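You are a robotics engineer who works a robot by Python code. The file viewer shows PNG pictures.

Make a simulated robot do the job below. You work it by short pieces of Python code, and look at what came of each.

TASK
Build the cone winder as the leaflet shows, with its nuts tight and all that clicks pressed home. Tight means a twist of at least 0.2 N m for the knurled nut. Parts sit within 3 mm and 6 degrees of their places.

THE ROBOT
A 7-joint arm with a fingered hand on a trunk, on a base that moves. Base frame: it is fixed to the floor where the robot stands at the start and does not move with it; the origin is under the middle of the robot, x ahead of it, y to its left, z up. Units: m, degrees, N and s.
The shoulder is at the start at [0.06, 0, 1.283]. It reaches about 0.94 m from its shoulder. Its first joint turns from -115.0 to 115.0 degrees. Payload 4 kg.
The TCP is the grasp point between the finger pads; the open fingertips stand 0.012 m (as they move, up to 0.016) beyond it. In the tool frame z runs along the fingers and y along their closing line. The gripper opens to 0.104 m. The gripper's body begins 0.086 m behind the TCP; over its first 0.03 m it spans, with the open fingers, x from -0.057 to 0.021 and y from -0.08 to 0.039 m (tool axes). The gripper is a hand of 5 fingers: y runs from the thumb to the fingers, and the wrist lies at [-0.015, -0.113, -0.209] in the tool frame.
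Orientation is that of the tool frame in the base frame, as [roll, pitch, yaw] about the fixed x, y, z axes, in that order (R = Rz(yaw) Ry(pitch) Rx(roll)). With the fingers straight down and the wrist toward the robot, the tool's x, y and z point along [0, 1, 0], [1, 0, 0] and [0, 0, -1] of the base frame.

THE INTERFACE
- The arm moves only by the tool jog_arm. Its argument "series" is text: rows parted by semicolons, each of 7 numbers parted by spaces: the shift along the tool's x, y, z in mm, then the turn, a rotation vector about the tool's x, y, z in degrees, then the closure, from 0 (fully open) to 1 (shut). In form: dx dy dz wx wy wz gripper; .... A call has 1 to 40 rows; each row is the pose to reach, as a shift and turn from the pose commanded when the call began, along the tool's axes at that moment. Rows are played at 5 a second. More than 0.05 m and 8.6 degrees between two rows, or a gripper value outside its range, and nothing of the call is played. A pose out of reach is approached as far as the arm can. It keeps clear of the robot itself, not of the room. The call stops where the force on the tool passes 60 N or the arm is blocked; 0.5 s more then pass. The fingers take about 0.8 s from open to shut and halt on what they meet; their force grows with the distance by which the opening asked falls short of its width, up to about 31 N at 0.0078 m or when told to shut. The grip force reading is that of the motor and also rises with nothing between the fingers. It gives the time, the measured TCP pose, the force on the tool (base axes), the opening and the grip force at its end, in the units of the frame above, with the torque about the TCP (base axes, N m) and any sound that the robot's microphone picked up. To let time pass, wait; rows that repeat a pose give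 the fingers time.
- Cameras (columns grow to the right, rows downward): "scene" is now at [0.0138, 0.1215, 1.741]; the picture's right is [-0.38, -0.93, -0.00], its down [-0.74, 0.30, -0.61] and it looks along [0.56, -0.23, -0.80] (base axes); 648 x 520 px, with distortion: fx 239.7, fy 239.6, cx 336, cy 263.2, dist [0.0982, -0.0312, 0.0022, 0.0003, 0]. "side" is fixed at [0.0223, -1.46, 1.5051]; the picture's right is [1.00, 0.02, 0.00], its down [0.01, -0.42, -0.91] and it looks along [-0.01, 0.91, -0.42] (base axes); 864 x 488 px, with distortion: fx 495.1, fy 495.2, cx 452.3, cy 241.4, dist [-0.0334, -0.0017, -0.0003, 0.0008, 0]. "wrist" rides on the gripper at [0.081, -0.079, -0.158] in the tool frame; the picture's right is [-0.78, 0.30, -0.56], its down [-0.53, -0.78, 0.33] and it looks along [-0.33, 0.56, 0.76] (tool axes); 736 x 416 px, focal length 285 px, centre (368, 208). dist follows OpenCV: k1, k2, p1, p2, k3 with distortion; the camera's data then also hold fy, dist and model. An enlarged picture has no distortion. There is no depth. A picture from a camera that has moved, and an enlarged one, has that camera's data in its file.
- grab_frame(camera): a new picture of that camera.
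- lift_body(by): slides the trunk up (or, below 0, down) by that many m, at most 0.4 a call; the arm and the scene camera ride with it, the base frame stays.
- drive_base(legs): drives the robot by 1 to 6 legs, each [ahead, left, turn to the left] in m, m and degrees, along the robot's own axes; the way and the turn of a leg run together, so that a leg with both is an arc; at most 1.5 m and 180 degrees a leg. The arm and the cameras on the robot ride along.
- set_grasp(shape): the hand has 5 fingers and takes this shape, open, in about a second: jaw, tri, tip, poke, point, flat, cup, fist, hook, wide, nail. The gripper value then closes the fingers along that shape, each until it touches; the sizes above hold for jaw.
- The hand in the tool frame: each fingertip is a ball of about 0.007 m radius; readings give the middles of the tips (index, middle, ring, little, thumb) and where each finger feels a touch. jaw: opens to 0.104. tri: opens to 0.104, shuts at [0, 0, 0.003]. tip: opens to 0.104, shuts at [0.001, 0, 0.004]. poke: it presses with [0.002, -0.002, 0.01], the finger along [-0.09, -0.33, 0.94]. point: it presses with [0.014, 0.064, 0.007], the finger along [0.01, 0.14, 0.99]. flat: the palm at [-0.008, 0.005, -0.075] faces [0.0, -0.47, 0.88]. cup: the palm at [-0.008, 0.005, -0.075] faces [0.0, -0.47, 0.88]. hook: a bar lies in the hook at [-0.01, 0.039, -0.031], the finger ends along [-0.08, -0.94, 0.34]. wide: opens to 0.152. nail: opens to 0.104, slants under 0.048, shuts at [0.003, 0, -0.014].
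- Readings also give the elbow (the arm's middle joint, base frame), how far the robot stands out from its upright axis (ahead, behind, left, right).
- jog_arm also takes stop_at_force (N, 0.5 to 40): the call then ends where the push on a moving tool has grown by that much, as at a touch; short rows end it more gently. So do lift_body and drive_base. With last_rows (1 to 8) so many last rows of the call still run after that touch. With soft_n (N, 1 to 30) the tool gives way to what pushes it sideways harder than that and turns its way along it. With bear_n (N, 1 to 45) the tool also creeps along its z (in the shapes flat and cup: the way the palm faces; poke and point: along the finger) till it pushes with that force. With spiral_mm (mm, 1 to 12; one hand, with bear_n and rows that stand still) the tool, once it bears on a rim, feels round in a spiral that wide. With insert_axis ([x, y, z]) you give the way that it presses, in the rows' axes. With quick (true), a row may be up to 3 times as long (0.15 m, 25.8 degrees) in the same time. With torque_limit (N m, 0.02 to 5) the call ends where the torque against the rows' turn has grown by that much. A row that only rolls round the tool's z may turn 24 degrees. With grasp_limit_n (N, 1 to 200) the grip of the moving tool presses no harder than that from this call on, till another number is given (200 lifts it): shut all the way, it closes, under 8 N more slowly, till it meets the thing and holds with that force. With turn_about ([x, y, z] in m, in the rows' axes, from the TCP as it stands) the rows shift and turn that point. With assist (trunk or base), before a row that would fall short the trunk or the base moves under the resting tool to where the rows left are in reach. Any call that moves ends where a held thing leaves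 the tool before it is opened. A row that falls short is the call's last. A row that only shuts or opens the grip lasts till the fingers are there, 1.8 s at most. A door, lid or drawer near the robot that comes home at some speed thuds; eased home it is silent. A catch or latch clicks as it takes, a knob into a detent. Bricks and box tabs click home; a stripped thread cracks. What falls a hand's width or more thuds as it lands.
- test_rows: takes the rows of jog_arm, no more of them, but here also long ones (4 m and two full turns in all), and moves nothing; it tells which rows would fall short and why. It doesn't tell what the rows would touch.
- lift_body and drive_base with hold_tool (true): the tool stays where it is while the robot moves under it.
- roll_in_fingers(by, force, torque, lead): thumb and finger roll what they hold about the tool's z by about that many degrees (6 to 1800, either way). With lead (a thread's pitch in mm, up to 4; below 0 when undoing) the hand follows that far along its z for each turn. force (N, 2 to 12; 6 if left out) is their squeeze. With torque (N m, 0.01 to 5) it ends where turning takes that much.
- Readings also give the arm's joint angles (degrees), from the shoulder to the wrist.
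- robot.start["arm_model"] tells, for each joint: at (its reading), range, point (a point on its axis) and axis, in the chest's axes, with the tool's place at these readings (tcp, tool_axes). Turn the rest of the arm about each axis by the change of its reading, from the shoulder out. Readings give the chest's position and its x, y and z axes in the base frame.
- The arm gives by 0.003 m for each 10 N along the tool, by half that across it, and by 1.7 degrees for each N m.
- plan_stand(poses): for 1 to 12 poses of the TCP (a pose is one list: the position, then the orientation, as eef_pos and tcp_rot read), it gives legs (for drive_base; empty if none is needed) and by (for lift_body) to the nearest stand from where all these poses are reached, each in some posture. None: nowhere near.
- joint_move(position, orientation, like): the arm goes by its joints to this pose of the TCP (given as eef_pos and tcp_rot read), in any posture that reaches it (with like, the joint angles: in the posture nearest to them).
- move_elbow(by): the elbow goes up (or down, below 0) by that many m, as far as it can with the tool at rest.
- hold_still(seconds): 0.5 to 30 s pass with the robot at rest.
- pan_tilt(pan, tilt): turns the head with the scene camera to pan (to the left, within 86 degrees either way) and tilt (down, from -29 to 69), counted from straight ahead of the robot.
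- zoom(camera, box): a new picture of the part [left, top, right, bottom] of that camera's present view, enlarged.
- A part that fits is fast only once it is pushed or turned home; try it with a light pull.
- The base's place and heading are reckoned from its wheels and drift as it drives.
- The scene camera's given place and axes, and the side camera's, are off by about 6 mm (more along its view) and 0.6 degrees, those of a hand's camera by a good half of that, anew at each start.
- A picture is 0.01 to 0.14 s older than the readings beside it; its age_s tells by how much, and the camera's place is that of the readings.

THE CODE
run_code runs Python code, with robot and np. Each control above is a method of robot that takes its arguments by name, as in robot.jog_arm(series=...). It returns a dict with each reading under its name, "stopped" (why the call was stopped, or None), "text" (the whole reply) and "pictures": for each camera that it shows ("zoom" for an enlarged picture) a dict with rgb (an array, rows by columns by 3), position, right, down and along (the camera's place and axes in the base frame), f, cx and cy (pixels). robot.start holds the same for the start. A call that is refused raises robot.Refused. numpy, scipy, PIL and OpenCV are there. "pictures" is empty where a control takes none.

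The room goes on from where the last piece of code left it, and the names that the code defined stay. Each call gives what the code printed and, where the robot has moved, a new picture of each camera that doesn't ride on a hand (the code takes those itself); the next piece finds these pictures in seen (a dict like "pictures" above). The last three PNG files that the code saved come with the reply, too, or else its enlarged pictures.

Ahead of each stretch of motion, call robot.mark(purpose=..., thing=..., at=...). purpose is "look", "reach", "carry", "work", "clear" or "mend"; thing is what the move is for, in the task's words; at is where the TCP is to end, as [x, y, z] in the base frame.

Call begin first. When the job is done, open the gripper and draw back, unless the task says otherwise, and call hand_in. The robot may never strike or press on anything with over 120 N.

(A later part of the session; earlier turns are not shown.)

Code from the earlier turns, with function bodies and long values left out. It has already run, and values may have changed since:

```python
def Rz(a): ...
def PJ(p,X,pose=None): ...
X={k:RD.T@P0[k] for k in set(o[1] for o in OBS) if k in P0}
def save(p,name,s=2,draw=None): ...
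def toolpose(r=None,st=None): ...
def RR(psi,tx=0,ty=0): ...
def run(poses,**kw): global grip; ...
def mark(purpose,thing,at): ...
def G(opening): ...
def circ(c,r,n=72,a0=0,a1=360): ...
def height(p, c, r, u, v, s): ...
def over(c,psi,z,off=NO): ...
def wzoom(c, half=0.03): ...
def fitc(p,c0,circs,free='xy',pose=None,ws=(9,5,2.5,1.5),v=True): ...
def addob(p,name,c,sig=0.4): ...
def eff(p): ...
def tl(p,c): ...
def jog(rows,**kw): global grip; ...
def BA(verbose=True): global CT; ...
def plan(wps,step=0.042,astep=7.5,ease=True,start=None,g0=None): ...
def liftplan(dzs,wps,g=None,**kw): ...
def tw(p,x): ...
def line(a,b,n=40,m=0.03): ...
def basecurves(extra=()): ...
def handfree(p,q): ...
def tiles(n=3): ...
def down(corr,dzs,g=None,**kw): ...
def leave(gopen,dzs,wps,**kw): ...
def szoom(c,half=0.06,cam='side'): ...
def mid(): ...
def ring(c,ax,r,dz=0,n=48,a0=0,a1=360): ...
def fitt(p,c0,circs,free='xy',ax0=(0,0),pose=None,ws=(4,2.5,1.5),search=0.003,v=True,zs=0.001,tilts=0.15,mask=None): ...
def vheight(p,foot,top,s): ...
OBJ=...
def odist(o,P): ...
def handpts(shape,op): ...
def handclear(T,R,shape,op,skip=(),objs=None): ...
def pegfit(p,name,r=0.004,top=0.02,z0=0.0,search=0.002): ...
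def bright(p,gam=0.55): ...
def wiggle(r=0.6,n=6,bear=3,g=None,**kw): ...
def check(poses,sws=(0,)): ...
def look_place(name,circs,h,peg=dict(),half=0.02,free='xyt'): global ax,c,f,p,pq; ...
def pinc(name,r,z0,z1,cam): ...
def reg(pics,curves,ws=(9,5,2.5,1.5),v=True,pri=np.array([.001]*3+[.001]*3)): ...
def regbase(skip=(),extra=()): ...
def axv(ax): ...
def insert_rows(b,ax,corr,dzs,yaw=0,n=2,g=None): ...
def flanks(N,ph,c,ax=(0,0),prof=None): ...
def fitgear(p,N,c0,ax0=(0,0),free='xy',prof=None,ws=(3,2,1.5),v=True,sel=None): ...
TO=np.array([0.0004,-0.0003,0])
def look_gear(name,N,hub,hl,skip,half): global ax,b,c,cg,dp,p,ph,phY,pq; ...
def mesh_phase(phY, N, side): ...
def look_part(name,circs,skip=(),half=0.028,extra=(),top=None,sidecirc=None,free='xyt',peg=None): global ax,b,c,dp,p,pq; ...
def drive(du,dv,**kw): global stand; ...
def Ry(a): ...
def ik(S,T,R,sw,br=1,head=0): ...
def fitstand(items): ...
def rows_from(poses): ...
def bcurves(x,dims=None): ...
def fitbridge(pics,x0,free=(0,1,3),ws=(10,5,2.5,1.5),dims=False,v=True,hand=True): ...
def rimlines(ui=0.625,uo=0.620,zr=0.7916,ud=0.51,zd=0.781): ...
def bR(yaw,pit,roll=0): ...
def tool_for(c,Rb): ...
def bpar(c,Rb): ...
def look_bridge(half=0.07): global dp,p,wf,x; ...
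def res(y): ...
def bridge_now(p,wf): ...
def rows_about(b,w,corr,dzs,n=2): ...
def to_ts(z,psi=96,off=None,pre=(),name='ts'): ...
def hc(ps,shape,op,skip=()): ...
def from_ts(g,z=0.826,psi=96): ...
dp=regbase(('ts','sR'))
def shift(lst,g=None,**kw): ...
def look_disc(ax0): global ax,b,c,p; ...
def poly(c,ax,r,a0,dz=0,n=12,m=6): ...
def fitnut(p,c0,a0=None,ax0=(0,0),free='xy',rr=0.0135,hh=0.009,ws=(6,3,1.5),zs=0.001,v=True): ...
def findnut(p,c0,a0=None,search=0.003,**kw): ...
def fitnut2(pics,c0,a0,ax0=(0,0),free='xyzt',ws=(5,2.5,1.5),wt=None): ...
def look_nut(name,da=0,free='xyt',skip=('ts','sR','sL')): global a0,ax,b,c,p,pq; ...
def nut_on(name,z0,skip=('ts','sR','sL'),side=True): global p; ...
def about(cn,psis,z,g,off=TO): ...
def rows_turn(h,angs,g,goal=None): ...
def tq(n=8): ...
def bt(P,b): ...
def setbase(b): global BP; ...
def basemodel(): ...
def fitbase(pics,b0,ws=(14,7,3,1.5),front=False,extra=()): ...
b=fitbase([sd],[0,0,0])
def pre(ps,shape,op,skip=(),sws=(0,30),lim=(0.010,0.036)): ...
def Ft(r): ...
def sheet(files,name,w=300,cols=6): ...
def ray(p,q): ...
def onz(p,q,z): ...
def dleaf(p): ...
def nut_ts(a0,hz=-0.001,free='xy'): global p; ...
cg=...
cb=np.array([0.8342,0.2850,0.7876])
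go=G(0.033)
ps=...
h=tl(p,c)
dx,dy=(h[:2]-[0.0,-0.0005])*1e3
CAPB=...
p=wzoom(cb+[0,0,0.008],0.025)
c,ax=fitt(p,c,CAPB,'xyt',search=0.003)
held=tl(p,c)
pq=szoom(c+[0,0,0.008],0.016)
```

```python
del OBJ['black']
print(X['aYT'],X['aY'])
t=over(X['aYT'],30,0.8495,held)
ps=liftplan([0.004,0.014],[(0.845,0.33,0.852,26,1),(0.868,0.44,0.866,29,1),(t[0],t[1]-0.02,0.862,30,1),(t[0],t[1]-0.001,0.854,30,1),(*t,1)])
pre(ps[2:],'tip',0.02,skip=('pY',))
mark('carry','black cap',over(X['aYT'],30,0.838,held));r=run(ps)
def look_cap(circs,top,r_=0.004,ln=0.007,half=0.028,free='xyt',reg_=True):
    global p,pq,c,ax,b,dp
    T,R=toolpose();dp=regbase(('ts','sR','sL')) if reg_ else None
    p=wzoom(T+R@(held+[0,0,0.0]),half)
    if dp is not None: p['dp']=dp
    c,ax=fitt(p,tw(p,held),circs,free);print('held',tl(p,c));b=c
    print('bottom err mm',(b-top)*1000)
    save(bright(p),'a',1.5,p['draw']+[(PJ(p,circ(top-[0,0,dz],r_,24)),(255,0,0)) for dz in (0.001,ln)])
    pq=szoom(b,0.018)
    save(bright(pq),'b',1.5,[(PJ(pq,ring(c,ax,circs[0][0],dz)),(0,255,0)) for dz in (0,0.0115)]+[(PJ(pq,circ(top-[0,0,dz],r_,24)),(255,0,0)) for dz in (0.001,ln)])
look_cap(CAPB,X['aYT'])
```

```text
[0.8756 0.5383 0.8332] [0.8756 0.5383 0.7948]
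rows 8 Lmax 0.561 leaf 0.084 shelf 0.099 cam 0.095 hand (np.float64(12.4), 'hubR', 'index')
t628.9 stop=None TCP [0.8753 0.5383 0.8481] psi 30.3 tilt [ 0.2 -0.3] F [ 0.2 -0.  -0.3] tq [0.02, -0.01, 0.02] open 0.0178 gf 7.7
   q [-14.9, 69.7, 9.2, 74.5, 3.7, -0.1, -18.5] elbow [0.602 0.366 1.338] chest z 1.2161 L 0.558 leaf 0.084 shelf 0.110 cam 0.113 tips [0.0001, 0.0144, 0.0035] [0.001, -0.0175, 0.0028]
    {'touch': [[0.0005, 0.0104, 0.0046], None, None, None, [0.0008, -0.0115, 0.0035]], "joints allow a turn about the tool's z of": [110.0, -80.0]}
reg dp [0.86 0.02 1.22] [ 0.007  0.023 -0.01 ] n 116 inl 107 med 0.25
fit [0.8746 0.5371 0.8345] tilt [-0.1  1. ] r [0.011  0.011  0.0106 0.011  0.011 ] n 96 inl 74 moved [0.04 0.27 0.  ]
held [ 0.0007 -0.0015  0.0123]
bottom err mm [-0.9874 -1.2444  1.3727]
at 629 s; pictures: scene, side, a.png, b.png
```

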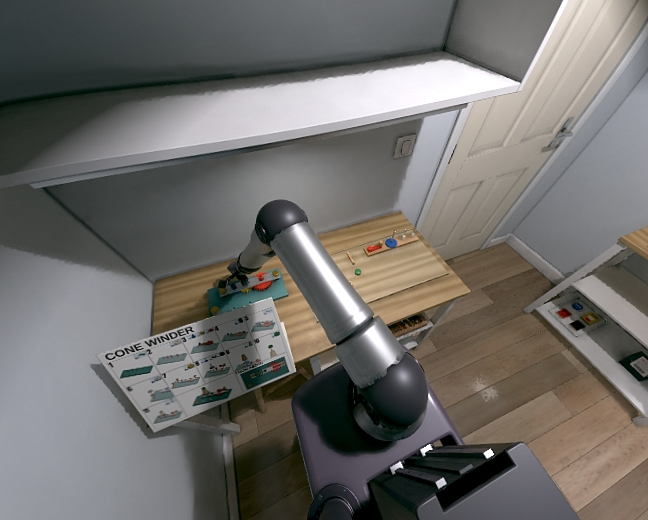

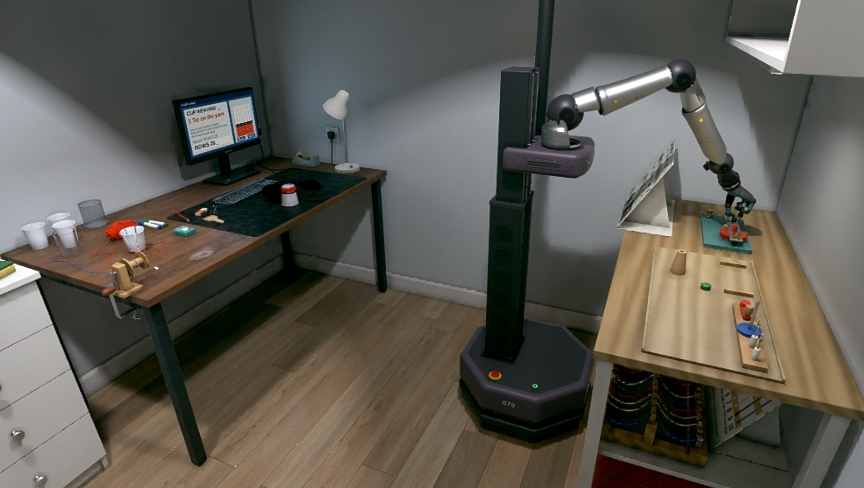

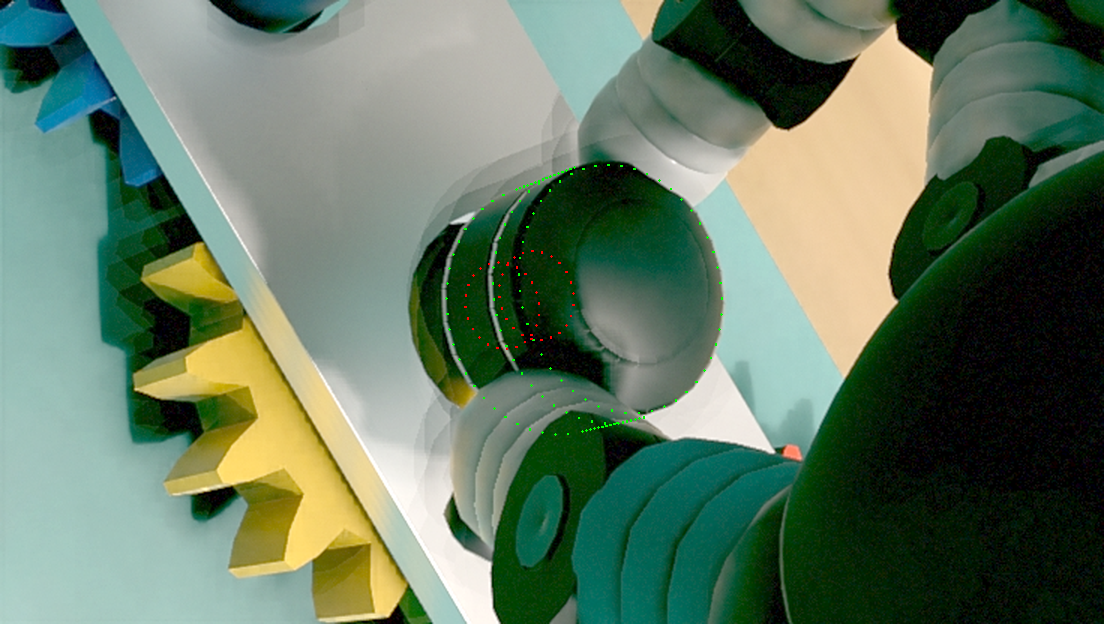

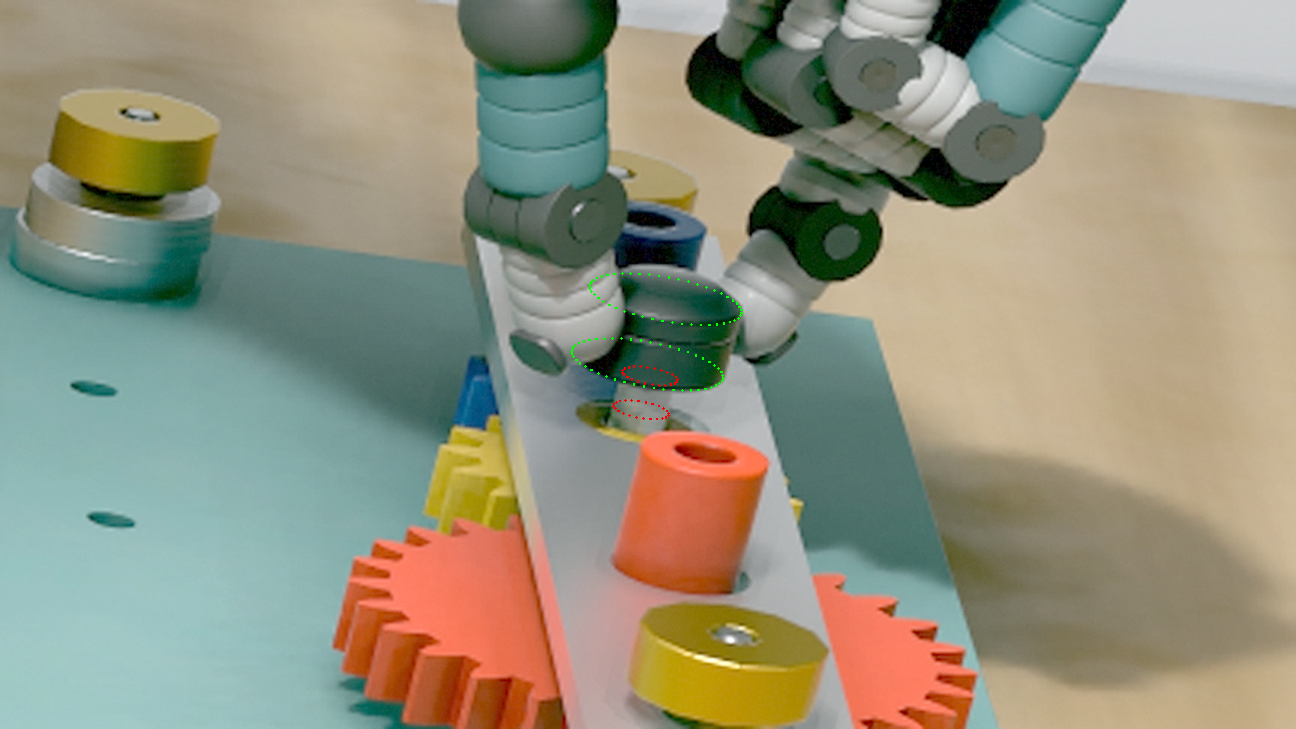

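```python
held=tl(p,c)
r=shift([(0.9,1.2,-0.2),(0.9,1.2,0.6)]+[(0.9,1.2,dz) for dz in (2,4,6,8,9.5,10.5)],stop_at_force=4)
look_cap(CAPB,X['aYT'])
```

```text
t630.8 stop=None TCP [0.8761 0.541  0.8393] psi 30.3 tilt [ 0.1 -0.3] F [0.2 0.7 3.5] tq [-0.02, 0.0, 0.04] open 0.0148 gf 8.1
   q [-15.0, 71.0, 9.3, 73.5, 3.6, -0.5, -18.6] elbow [0.604 0.366 1.333] chest z 1.2161 L 0.562 leaf 0.080 shelf 0.112 cam 0.116 tips [0.0007, 0.0104, 0.0025] [0.0011, -0.0153, 0.0014]
    {'touch': [[0.001, 0.0087, 0.0035], None, None, None, [0.0015, -0.0125, 0.0016]], "joints allow a turn about the tool's z of": [110.0, -80.0], 'heard': 'snap'}
reg dp [1.2  0.53 1.62] [ 0.005  0.021 -0.034] n 115 inl 110 med 0.24
fit [0.8753 0.5379 0.8266] tilt [0.9 0.2] r [0.011  0.011  0.0106 0.011  0.011 ] n 74 inl 66 moved [-0.42  0.01  0.  ]
held [ 0.001  -0.0019  0.0123]
bottom err mm [-0.3412 -0.4057 -6.5401]
at 631 s; pictures: scene, side, a.png, b.png
```

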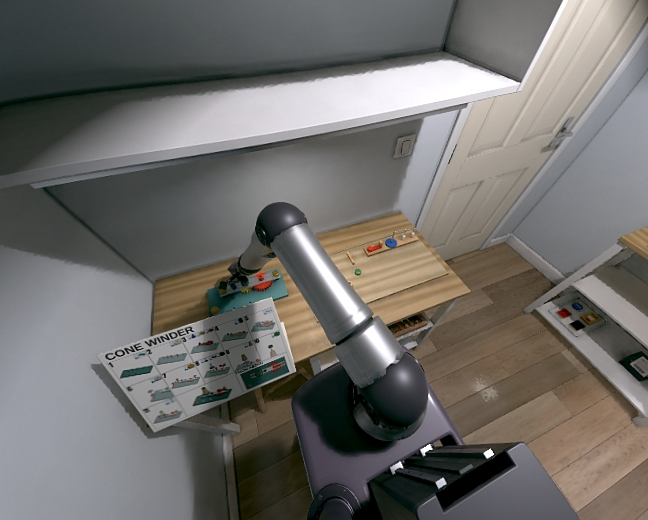

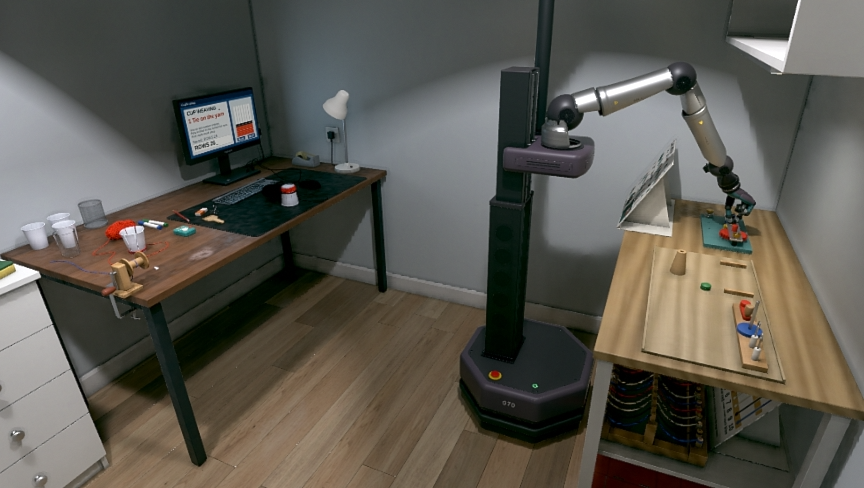

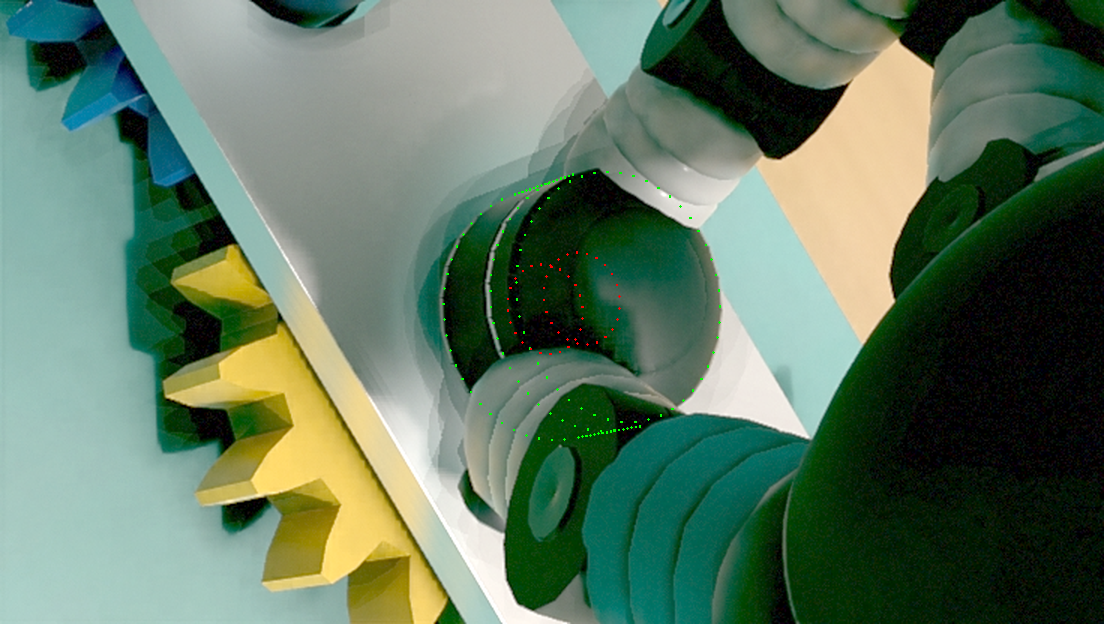

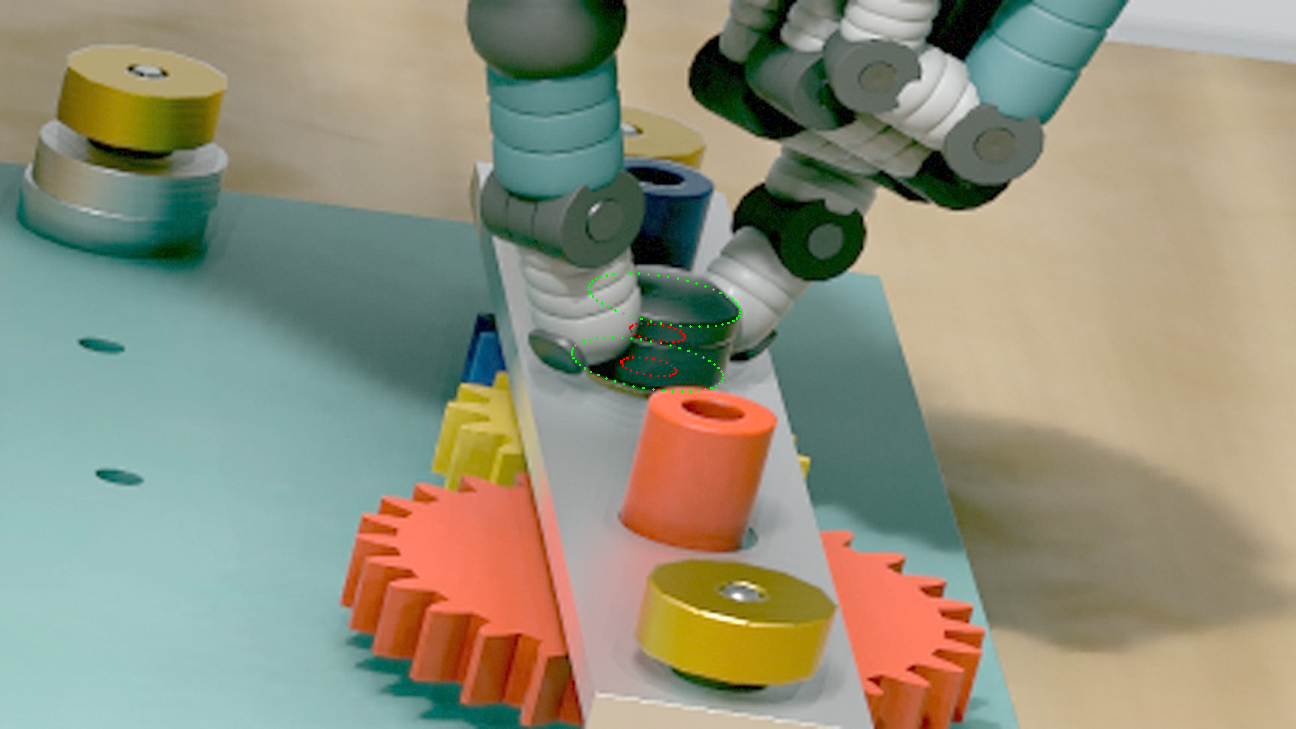

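```python
OBJ['capB']=('cyl',X['aY'][0],X['aY'][1],0.011,0.842)
sp=np.array([OBJ['shaft'][1],OBJ['shaft'][2],0.8875]);print(X['spindle'])
for z in (0.875,0.868,0.862,0.855):
    P,rr_,lab=handpts('tip',0.008);m=np.array([l not in('index','thumb') for l in lab]);d=np.hypot(np.maximum(0,np.hypot(P[:,0],P[:,1])-0.004),np.maximum(0,-(0.8875-z)-P[:,2]))-rr_
    print(z,round(d[m].min()*1e3,1),np.array(lab)[m][d[m].argmin()],handclear(np.array(over(sp,0,z,TO)[:3]),RR(0),'tip',0.026,skip=('shaft',))[:2])
```

```text
[ 0.8591 -0.1473  0.8872]
0.875 11.6 mid [(np.float64(37.6), 'g1r', 'little'), (np.float64(54.4), 'crankk', 'index')]
0.868 5.1 mid [(np.float64(31.0), 'g1r', 'little'), (np.float64(47.9), 'plat', 'index')]
0.862 -0.0 mid [(np.float64(25.6), 'g1r', 'little'), (np.float64(41.9), 'plat', 'index')]
0.855 -2.9 mid [(np.float64(19.5), 'g1r', 'little'), (np.float64(34.9), 'plat', 'index')]
at 631 s; pictures: none, as the robot has not moved
```

```python
go=G(0.033);y_=X['aY']
ps=leave(go,[0.006,0.018],[(0.874,0.50,0.876,27,go),(0.866,0.20,0.90,14,go),(0.859,-0.10,0.912,1,go),over(sp,0,0.902,TO)+(go,),over(sp,0,0.888,TO)+(go,)])
pre(ps[2:],'tip',0.033,skip=('capB','pY','bridge'))
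mark('reach','spindle',over(sp,0,0.871,TO));r=run(ps)
SP=[(0.027,0),(0.004,0,'near'),(0.004,0.002,0.070,'side+'),(0.004,0.002,0.070,'side-')]
p=wzoom(np.r_[sp[:2],0.845],0.055);c,ax=fitt(p,np.r_[sp[:2],0.8085],SP,'xytr',search=0.004);print(tl(p,c),tl(p,c+0.06*axv(ax)))
save(bright(p),'a',1.8,p['draw']+[(PJ(p,ring(c,ax,0.004,0.079,16)),(255,0,0)),(PJ(p,ring(c,ax,0.027,-0.008,48)),(255,0,0))])
```

```text
rows 20 Lmax 0.650 leaf 0.087 shelf 0.095 cam 0.110 hand (np.float64(11.7), 'shaft', 'thumb')
t637.1 stop=None TCP [ 0.86   -0.1489  0.8822] psi -0.0 tilt [0.2 0.1] F [-0.3  0.8 -0.1] tq [0.01, -0.02, 0.02] open 0.0333 gf 0.0
   q [57.3, 83.9, 38.0, 43.5, -11.9, 33.0, -50.9] elbow [ 0.468 -0.014  1.256] chest z 1.2181 L 0.652 leaf 0.486 shelf 0.221 cam 0.513 tips [0.0, 0.0245, 0.0034] [-0.0002, -0.0243, 0.0024]
    {"joints allow a turn about the tool's z of": [110.0, -20.0]}
fit [ 0.8592 -0.1469  0.8085] tilt [1.  0.8] r [0.0278 0.0038 0.004  0.004 ] n 100 inl 99 moved [ 0.4  -0.27  0.  ]
[ 0.0025 -0.0009  0.0725] [ 0.0016 -0.0001  0.0125]
at 637 s; pictures: scene, side, a.png
```

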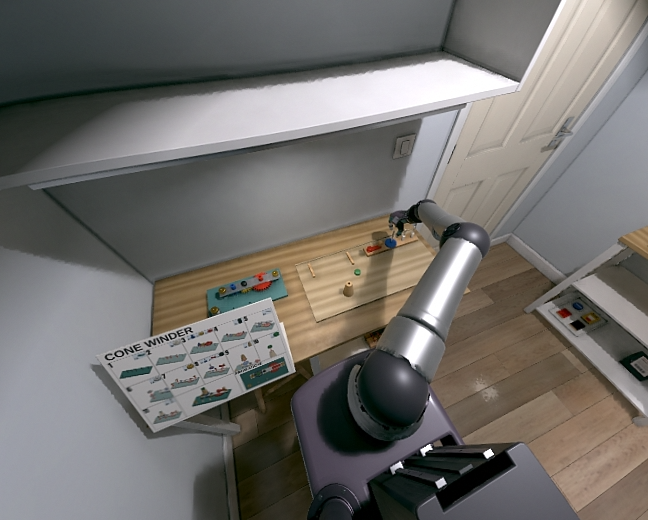

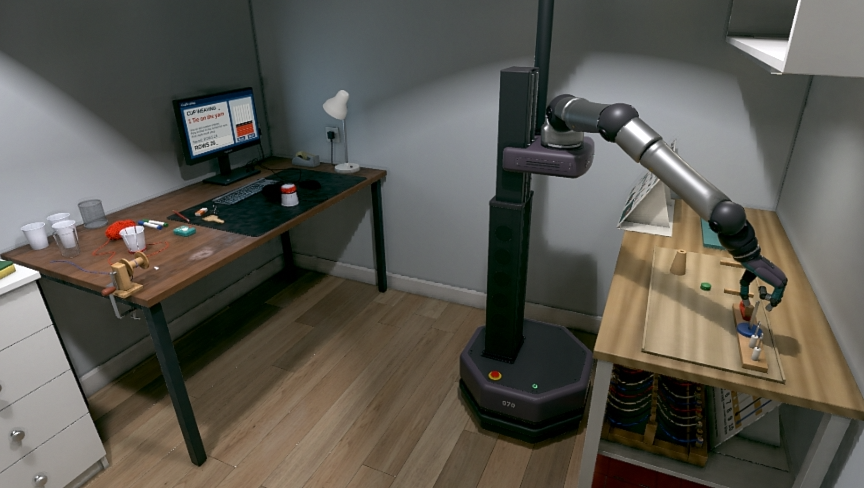

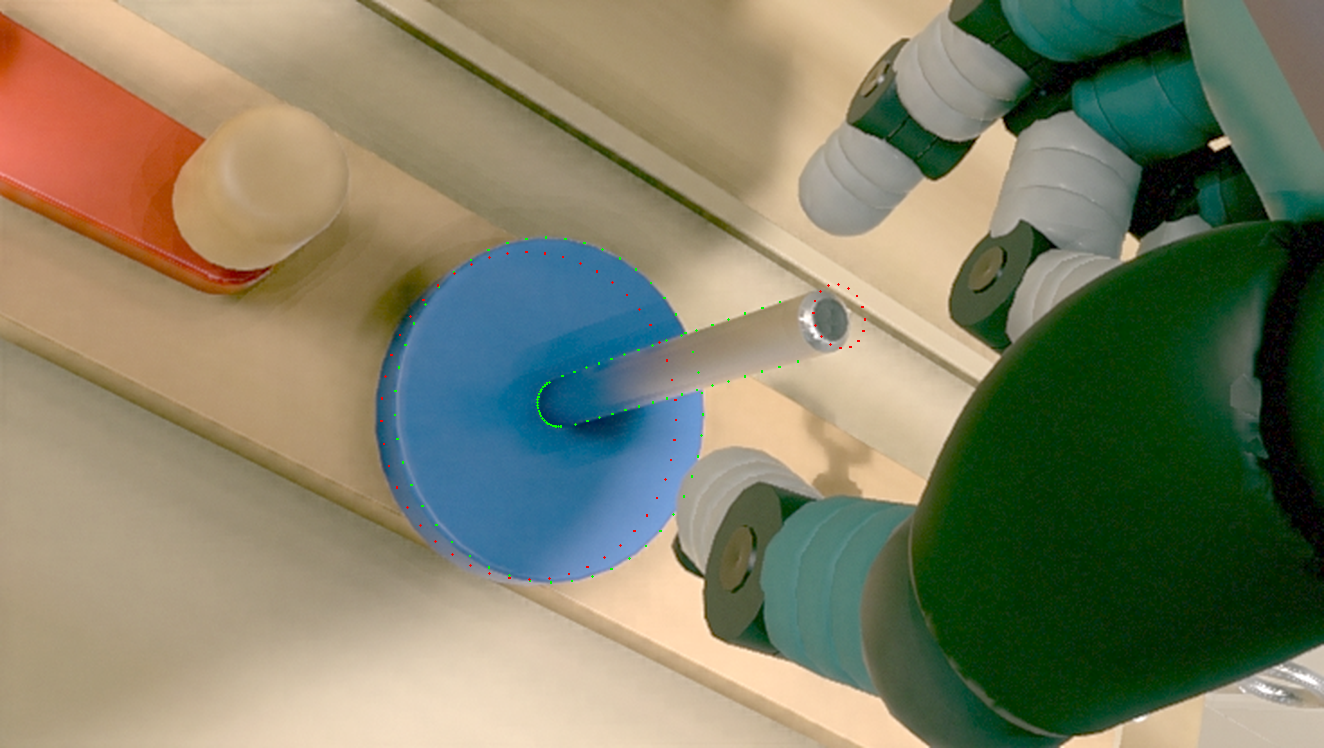

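```python
SP=[(0.0278,-0.0005),(0.004,0,'near'),(0.004,0.002,0.070,'side+'),(0.004,0.002,0.070,'side-'),(0.004,0.0775)]
p['draw']=[];c,ax=fitt(p,np.r_[sp[:2],0.8085],SP,'xyz',search=0.003);print(tl(p,c),tl(p,c+[0,0,0.06]))
save(bright(p),'a',1.5,p['draw'])
pq=szoom(np.r_[sp[:2],0.85],0.05);cs,axs=fitt(pq,np.r_[sp[:2],0.8085],SP[:4],'xyt',search=0.003)
save(bright(pq),'b',1.5,pq['draw']+[(PJ(pq,ring(cs,axs,0.004,0.0775,16)),(255,0,0)),(PJ(pq,ring(cs,axs,0.0278,-0.008,48)),(255,0,0))])
```

```text
fit [ 0.8595 -0.1473  0.8081] tilt [0. 0.] r [0.0278 0.004  0.004  0.004  0.004 ] n 145 inl 126 moved [ 0.72 -0.67 -0.4 ]
[ 0.0021 -0.0006  0.0729] [ 0.0023 -0.0006  0.0129]
fit [ 0.8597 -0.1455  0.8085] tilt [0. 0.] r [0.0278 0.004  0.004  0.004 ] n 91 inl 84 moved [0.93 1.14 0.  ]
at 637 s; pictures: a.png, b.png
```

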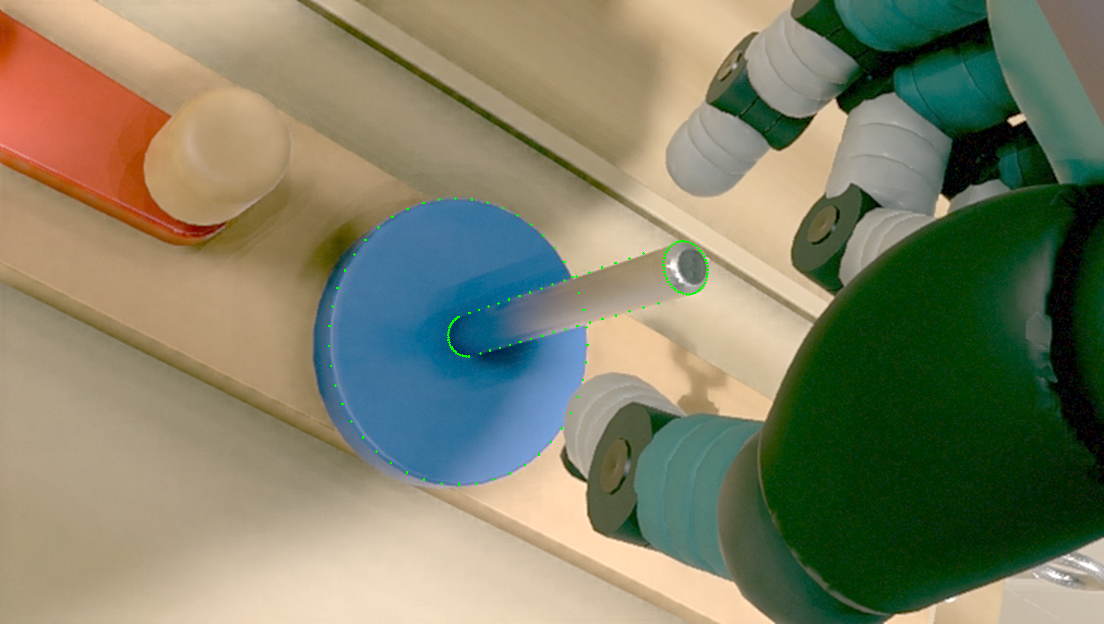

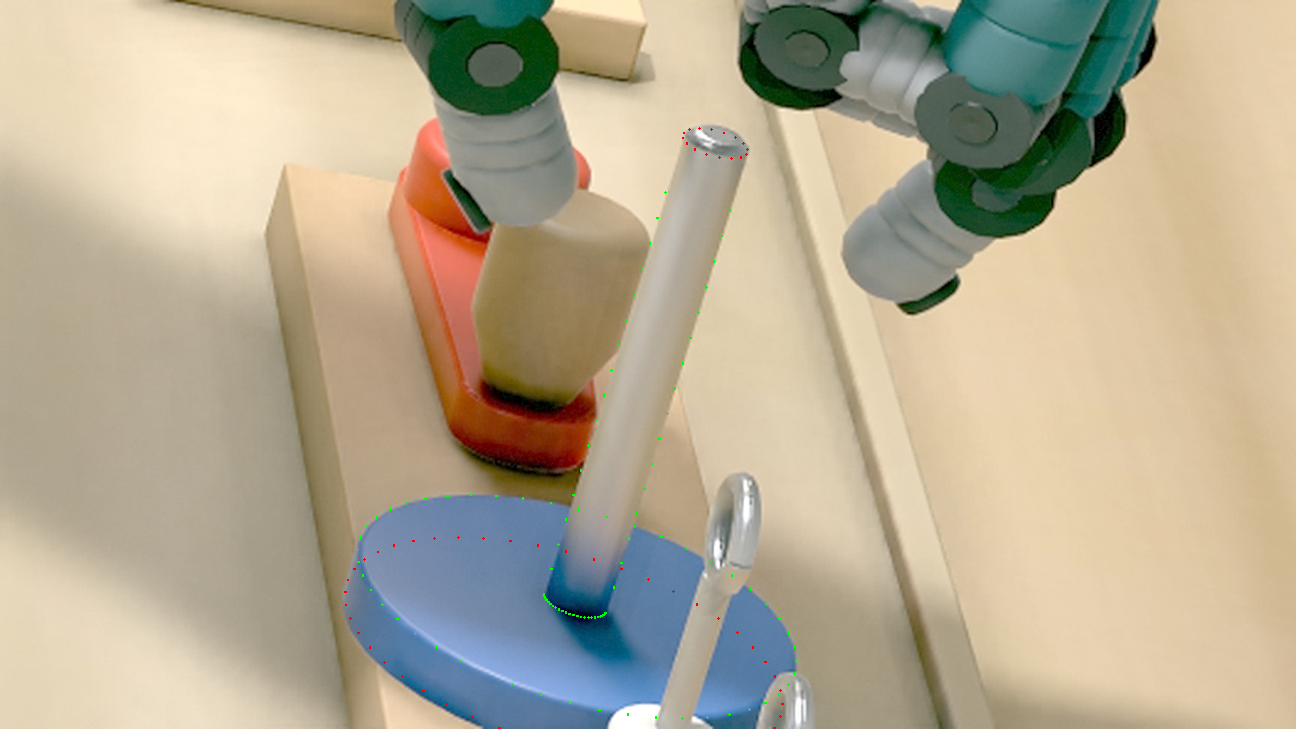

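```python
g1_=G(0.018)
r=jog([[1.7,0.3,6,0,0,0,G(0.026)],[1.7,0.3,11,0,0,0,g1_],[1.7,0.3,11,0,0,0,1]],grasp_limit_n=7.5)
print(r['fingertips'][0],r['fingertips'][4])
p=wzoom(np.r_[sp[:2],0.845],0.055);c,ax=fitt(p,c,SP,'xyzt',search=0.003);held=tl(p,c);print(held,tl(p,c+0.06*axv(ax)))
save(bright(p),'a',1.5,p['draw'])
```

```text
t639.0 stop=None TCP [ 0.8587 -0.1462  0.8726] psi -0.0 tilt [0.2 0.1] F [-0.5 -0.2  0.2] tq [0.01, 0.04, 0.01] open 0.0046 gf 7.0
   q [57.2, 84.9, 38.0, 43.5, -11.9, 32.1, -51.2] elbow [ 0.473 -0.013  1.249] chest z 1.2181 L 0.651 leaf 0.482 shelf 0.228 cam 0.510 tips [0.0012, 0.0082, 0.0039] [-0.0002, -0.0101, 0.0027]
    {'touch': [[0.0, 0.0034, 0.0041], None, None, None, [-0.0013, -0.0049, 0.0025]], "joints allow a turn about the tool's z of": [110.0, -20.0]}
[0.0012, 0.0082, 0.0039] [-0.0002, -0.0101, 0.0027]
fit [ 0.857  -0.1482  0.809 ] tilt [0.  0.9] r [0.0278 0.004  0.004  0.004  0.004 ] n 143 inl 134 moved [-2.52 -0.87  0.87]
[-0.0019 -0.001   0.0628] [-0.0019 -0.0002  0.0028]
at 639 s; pictures: scene, side, a.png
```

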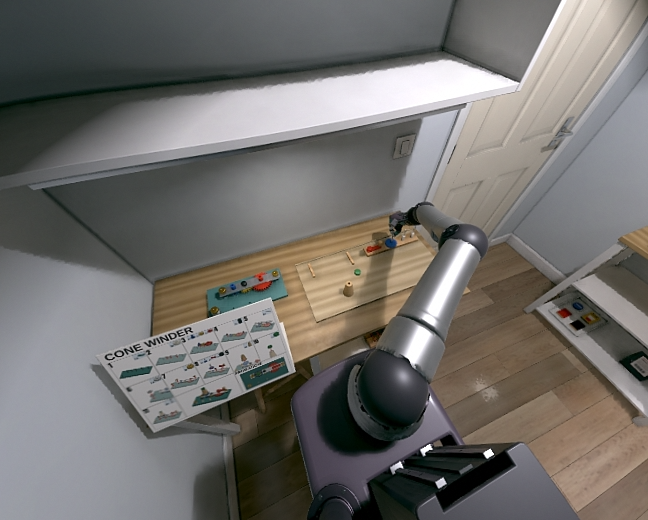

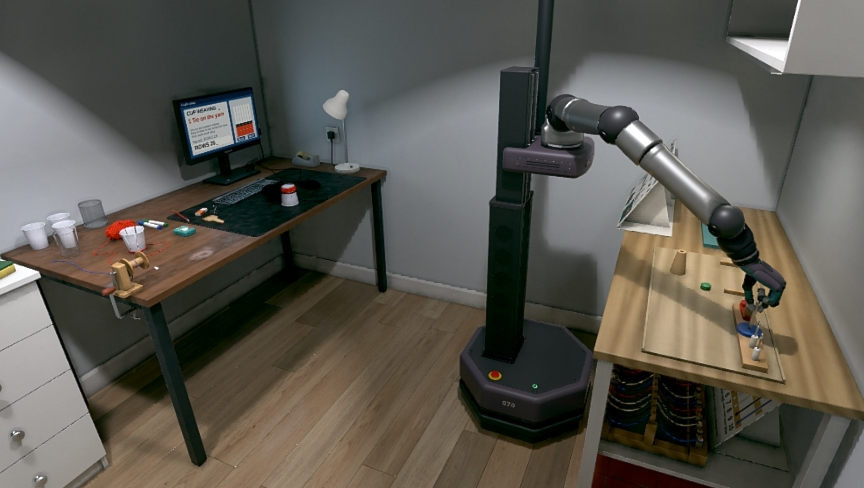

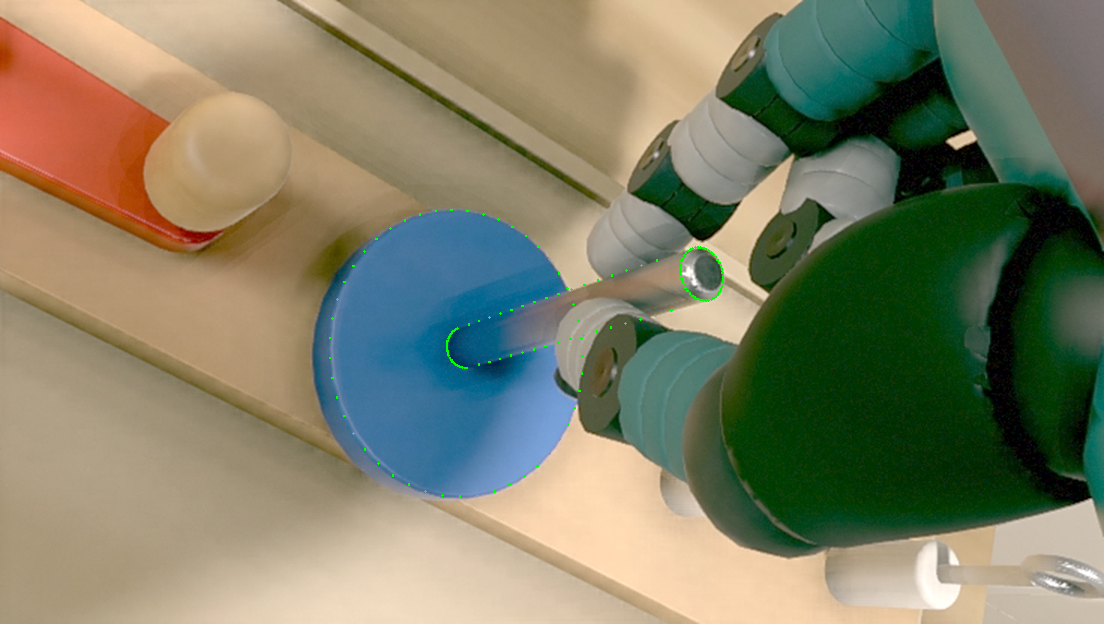

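```python
T,R=toolpose();mark('carry','spindle',over(X['aB'],30,0.914,held))
r=shift([(0,0,-dz) for dz in (3,8,16,30,44,52)])
T,R=toolpose()
p=wzoom(T+R@[0,0,0.035],0.055);c,ax=fitt(p,tw(p,held),SP,'xyzt',search=0.004);held=tl(p,c);print(held,tl(p,c+0.06*axv(ax)))
save(bright(p),'a',1.5,p['draw'])
pq=szoom(c-[0,0,0.005],0.03);save(bright(pq),'b',1.5,[(PJ(pq,ring(c,ax,0.0278,dz,48)),(255,0,0)) for dz in (0,-0.008)]+[(PJ(pq,ring(c,ax,0.004,dz,16)),(0,255,0)) for dz in (-0.016,-0.020)])
```

```text
t640.7 stop=None TCP [ 0.8589 -0.1449  0.9222] psi -0.0 tilt [0.2 0.1] F [-0.4  0.9 -0.1] tq [0.03, -0.03, -0.01] open 0.0034 gf 7.1
   q [57.9, 78.6, 37.4, 47.2, -11.3, 34.1, -48.6] elbow [ 0.466 -0.012  1.284] chest z 1.2181 L 0.642 leaf 0.496 shelf 0.192 cam 0.511 tips [0.0009, 0.0066, 0.0032] [-0.0002, -0.0101, 0.0027]
    {'touch': [[-0.0006, 0.0028, 0.0037], None, None, None, [-0.0018, -0.0048, 0.0034]], "joints allow a turn about the tool's z of": [110.0, -30.0]}
fit [ 0.8556 -0.1493  0.8613] tilt [-0.1  0.5] r [0.0278 0.004  0.004  0.004  0.004 ] n 94 inl 70 moved [-1.3  -0.51  0.17]
[-0.0024 -0.0023  0.0626] [-0.0022 -0.0019  0.0026]
at 641 s; pictures: scene, side, a.png, b.png
```

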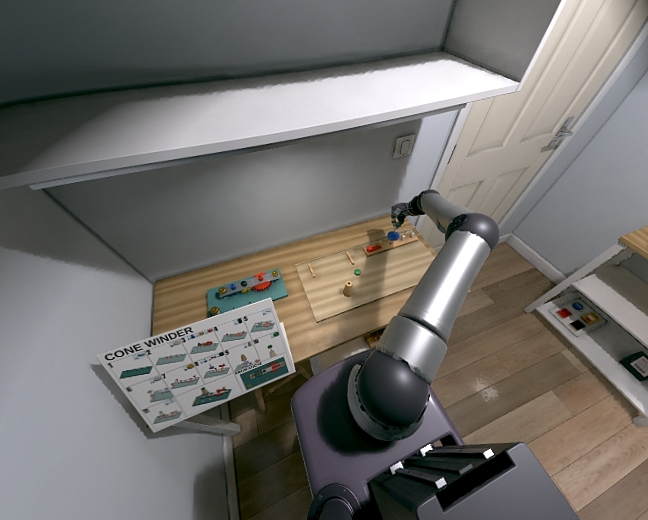

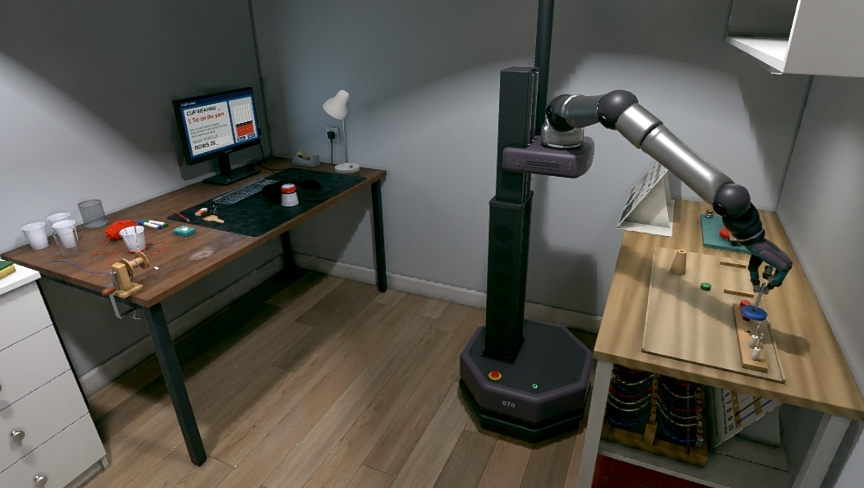

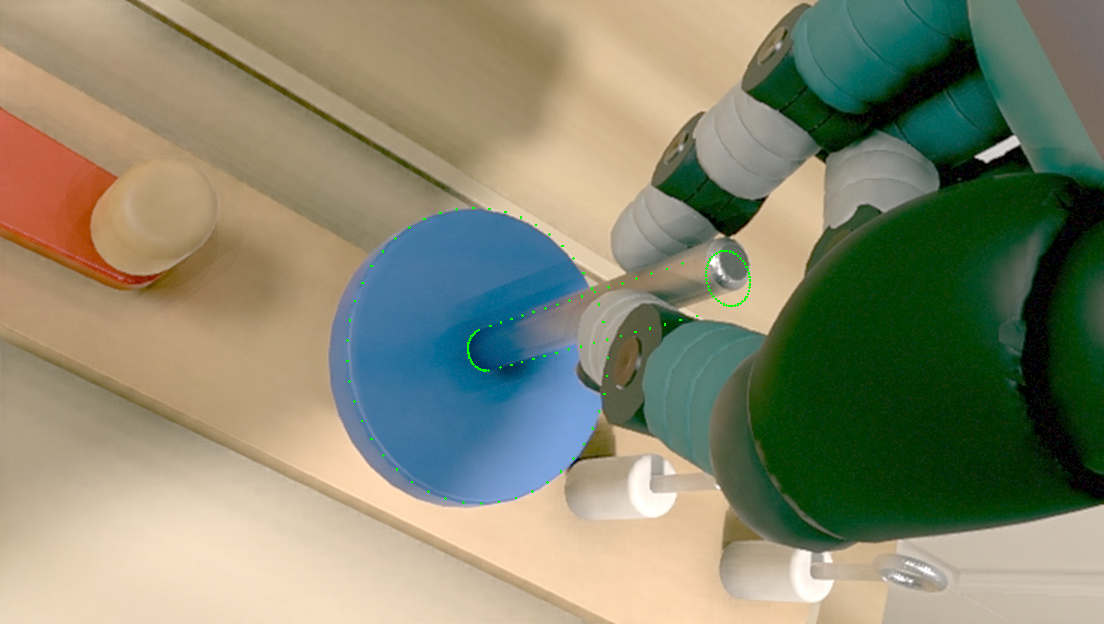

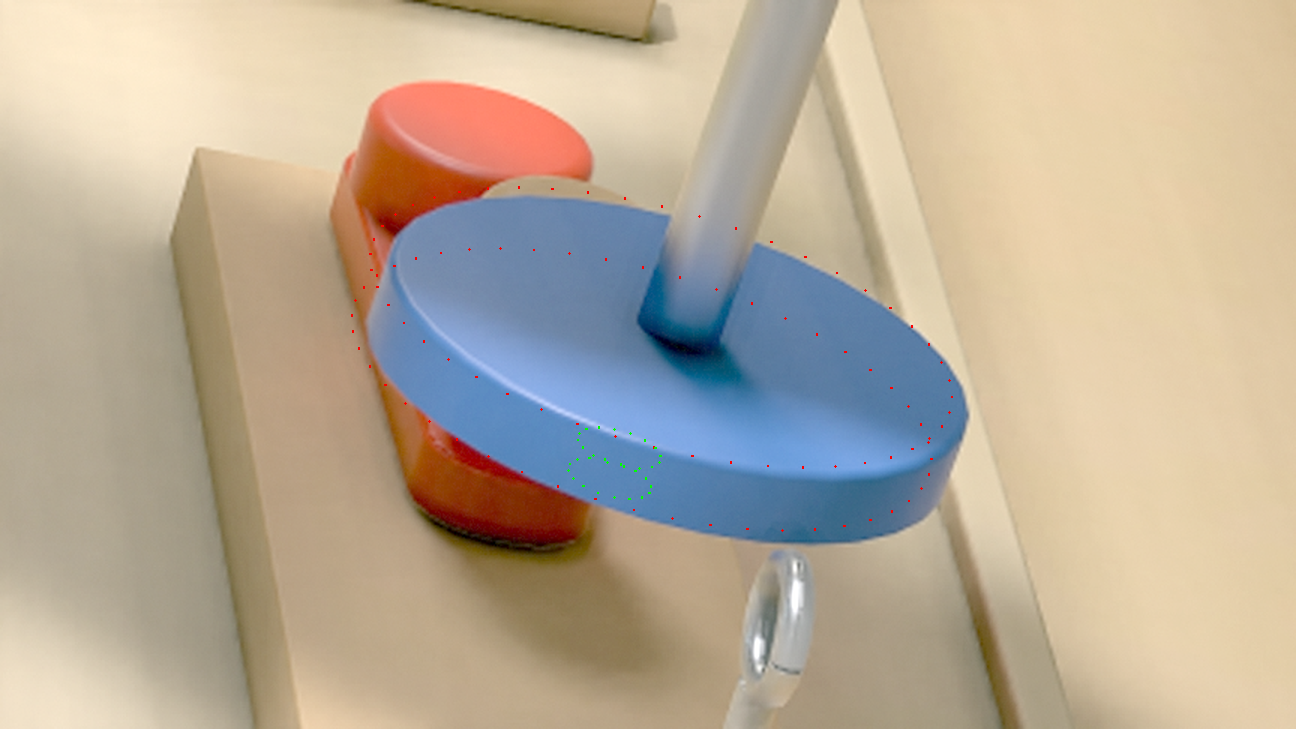

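```python
def fitsp(p,c0,ax0=(0,0),v=True):
    c,_=fitt(p,c0,SP[:2],'xy',ax0=ax0,search=0.004,v=False)
    t,_=fitt(p,c+0.0775*axv(ax0),[(0.004,0),(0.0028,0.001)],'xy',ax0=ax0,search=0.005,v=False)
    d=(t-c)/np.linalg.norm(t-c);ax=np.array([-d[1],d[0]]);p['draw']=[]
    return fitt(p,c,SP,'xyzt',ax0=ax,search=0,v=v,ws=(3,2,1.5))
c,ax=fitsp(p,c,ax);held=tl(p,c);print(held,tl(p,c+0.06*axv(ax)));save(bright(p),'a',1.2,p['draw'])
for k in('shaft','plat'):OBJ.pop(k,None)
t=over(X['aB'],25,0.9295,held)
ps=plan([(0.858,-0.125,0.938,1,1),(0.862,0.10,0.946,9,1),(0.872,0.44,0.946,22,1),(t[0],t[1]-0.015,0.939,25,1),(t[0],t[1]-0.001,0.933,25,1),(*t,1)],step=0.036)
pre(ps,'tip',0.008)
r=run(ps)
def look_sp(pl=0.017):
    global p,pq,c,ax,b,held
    T,R=toolpose();dp=regbase(('ts','sR','sL'))
    p=wzoom(T+R@[0,0,0.035],0.055);p['dp']=dp;c,ax=fitsp(p,tw(p,held));held=tl(p,c);print('held',held,tl(p,c+0.06*axv(ax)))
    top=np.r_[X['aB'][:2],0.8425];b=c-pl*axv(ax);print('peg err mm',(b-top)*1e3,'platter underside over hub',(c[2]-0.008-0.8425)*1e3)
    save(bright(p),'a',1.5,p['draw']+[(PJ(p,circ(top,0.009,32)),(255,0,0))])
    pq=szoom(c-[0,0,0.005],0.03);save(bright(pq),'b',1.5,[(PJ(pq,ring(c,ax,0.0278,dz,48)),(0,255,0)) for dz in (0,-0.008)]+[(PJ(pq,ring(c,ax,0.004,dz,16)),(0,255,0)) for dz in (0,0.03,-pl)]+[(PJ(pq,circ(top-[0,0,dz],0.009,32)),(255,0,0)) for dz in (0,0.0175)])
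look_sp()
```

```text
fit [ 0.8557 -0.1494  0.861 ] tilt [-0.6  2.1] r [0.0278 0.004  0.004  0.004  0.004 ] n 133 inl 117 moved [ 0.17 -0.08 -0.34]
[-0.0025 -0.0022  0.0629] [-0.0017 -0.0001  0.003 ]
rows 22 Lmax 0.631 leaf 0.123 shelf 0.085 cam 0.126 hand (np.float64(76.0), 'hubB', 'thumb')
t646.4 stop=None TCP [0.8771 0.5813 0.9333] psi 24.9 tilt [-0.4 -0.3] F [-0.8  0.3 -1.9] tq [0.0, 0.0, 0.01] open 0.0026 gf 6.8
   q [-27.3, 60.1, -2.5, 75.3, 6.4, 7.2, -4.1] elbow [0.553 0.421 1.392] chest z 1.2179 L 0.555 leaf 0.124 shelf 0.105 cam 0.126 tips [0.0013, 0.0083, 0.0038] [0.0007, -0.0099, 0.0036]
    {'touch': [[-0.0006, 0.0027, 0.0045], None, None, None, [-0.0014, -0.0039, 0.0031]], "joints allow a turn about the tool's z of": [100.0, -90.0]}
reg dp [1.69 0.48 1.13] [0.009 0.019 0.008] n 122 inl 114 med 0.27
fit [0.8771 0.5777 0.8692] tilt [-0.5  2.2] r [0.0278 0.004  0.004  0.004  0.004 ] n 136 inl 121 moved [-0.01  0.04 -0.2 ]
held [-0.0011 -0.0024  0.0631] [-0.0018  0.0003  0.0032]
peg err mm [ 0.7498 -2.6712  9.6818] platter underside over hub 18.668625728551657
at 646 s; pictures: scene, side, a.png, b.png
```

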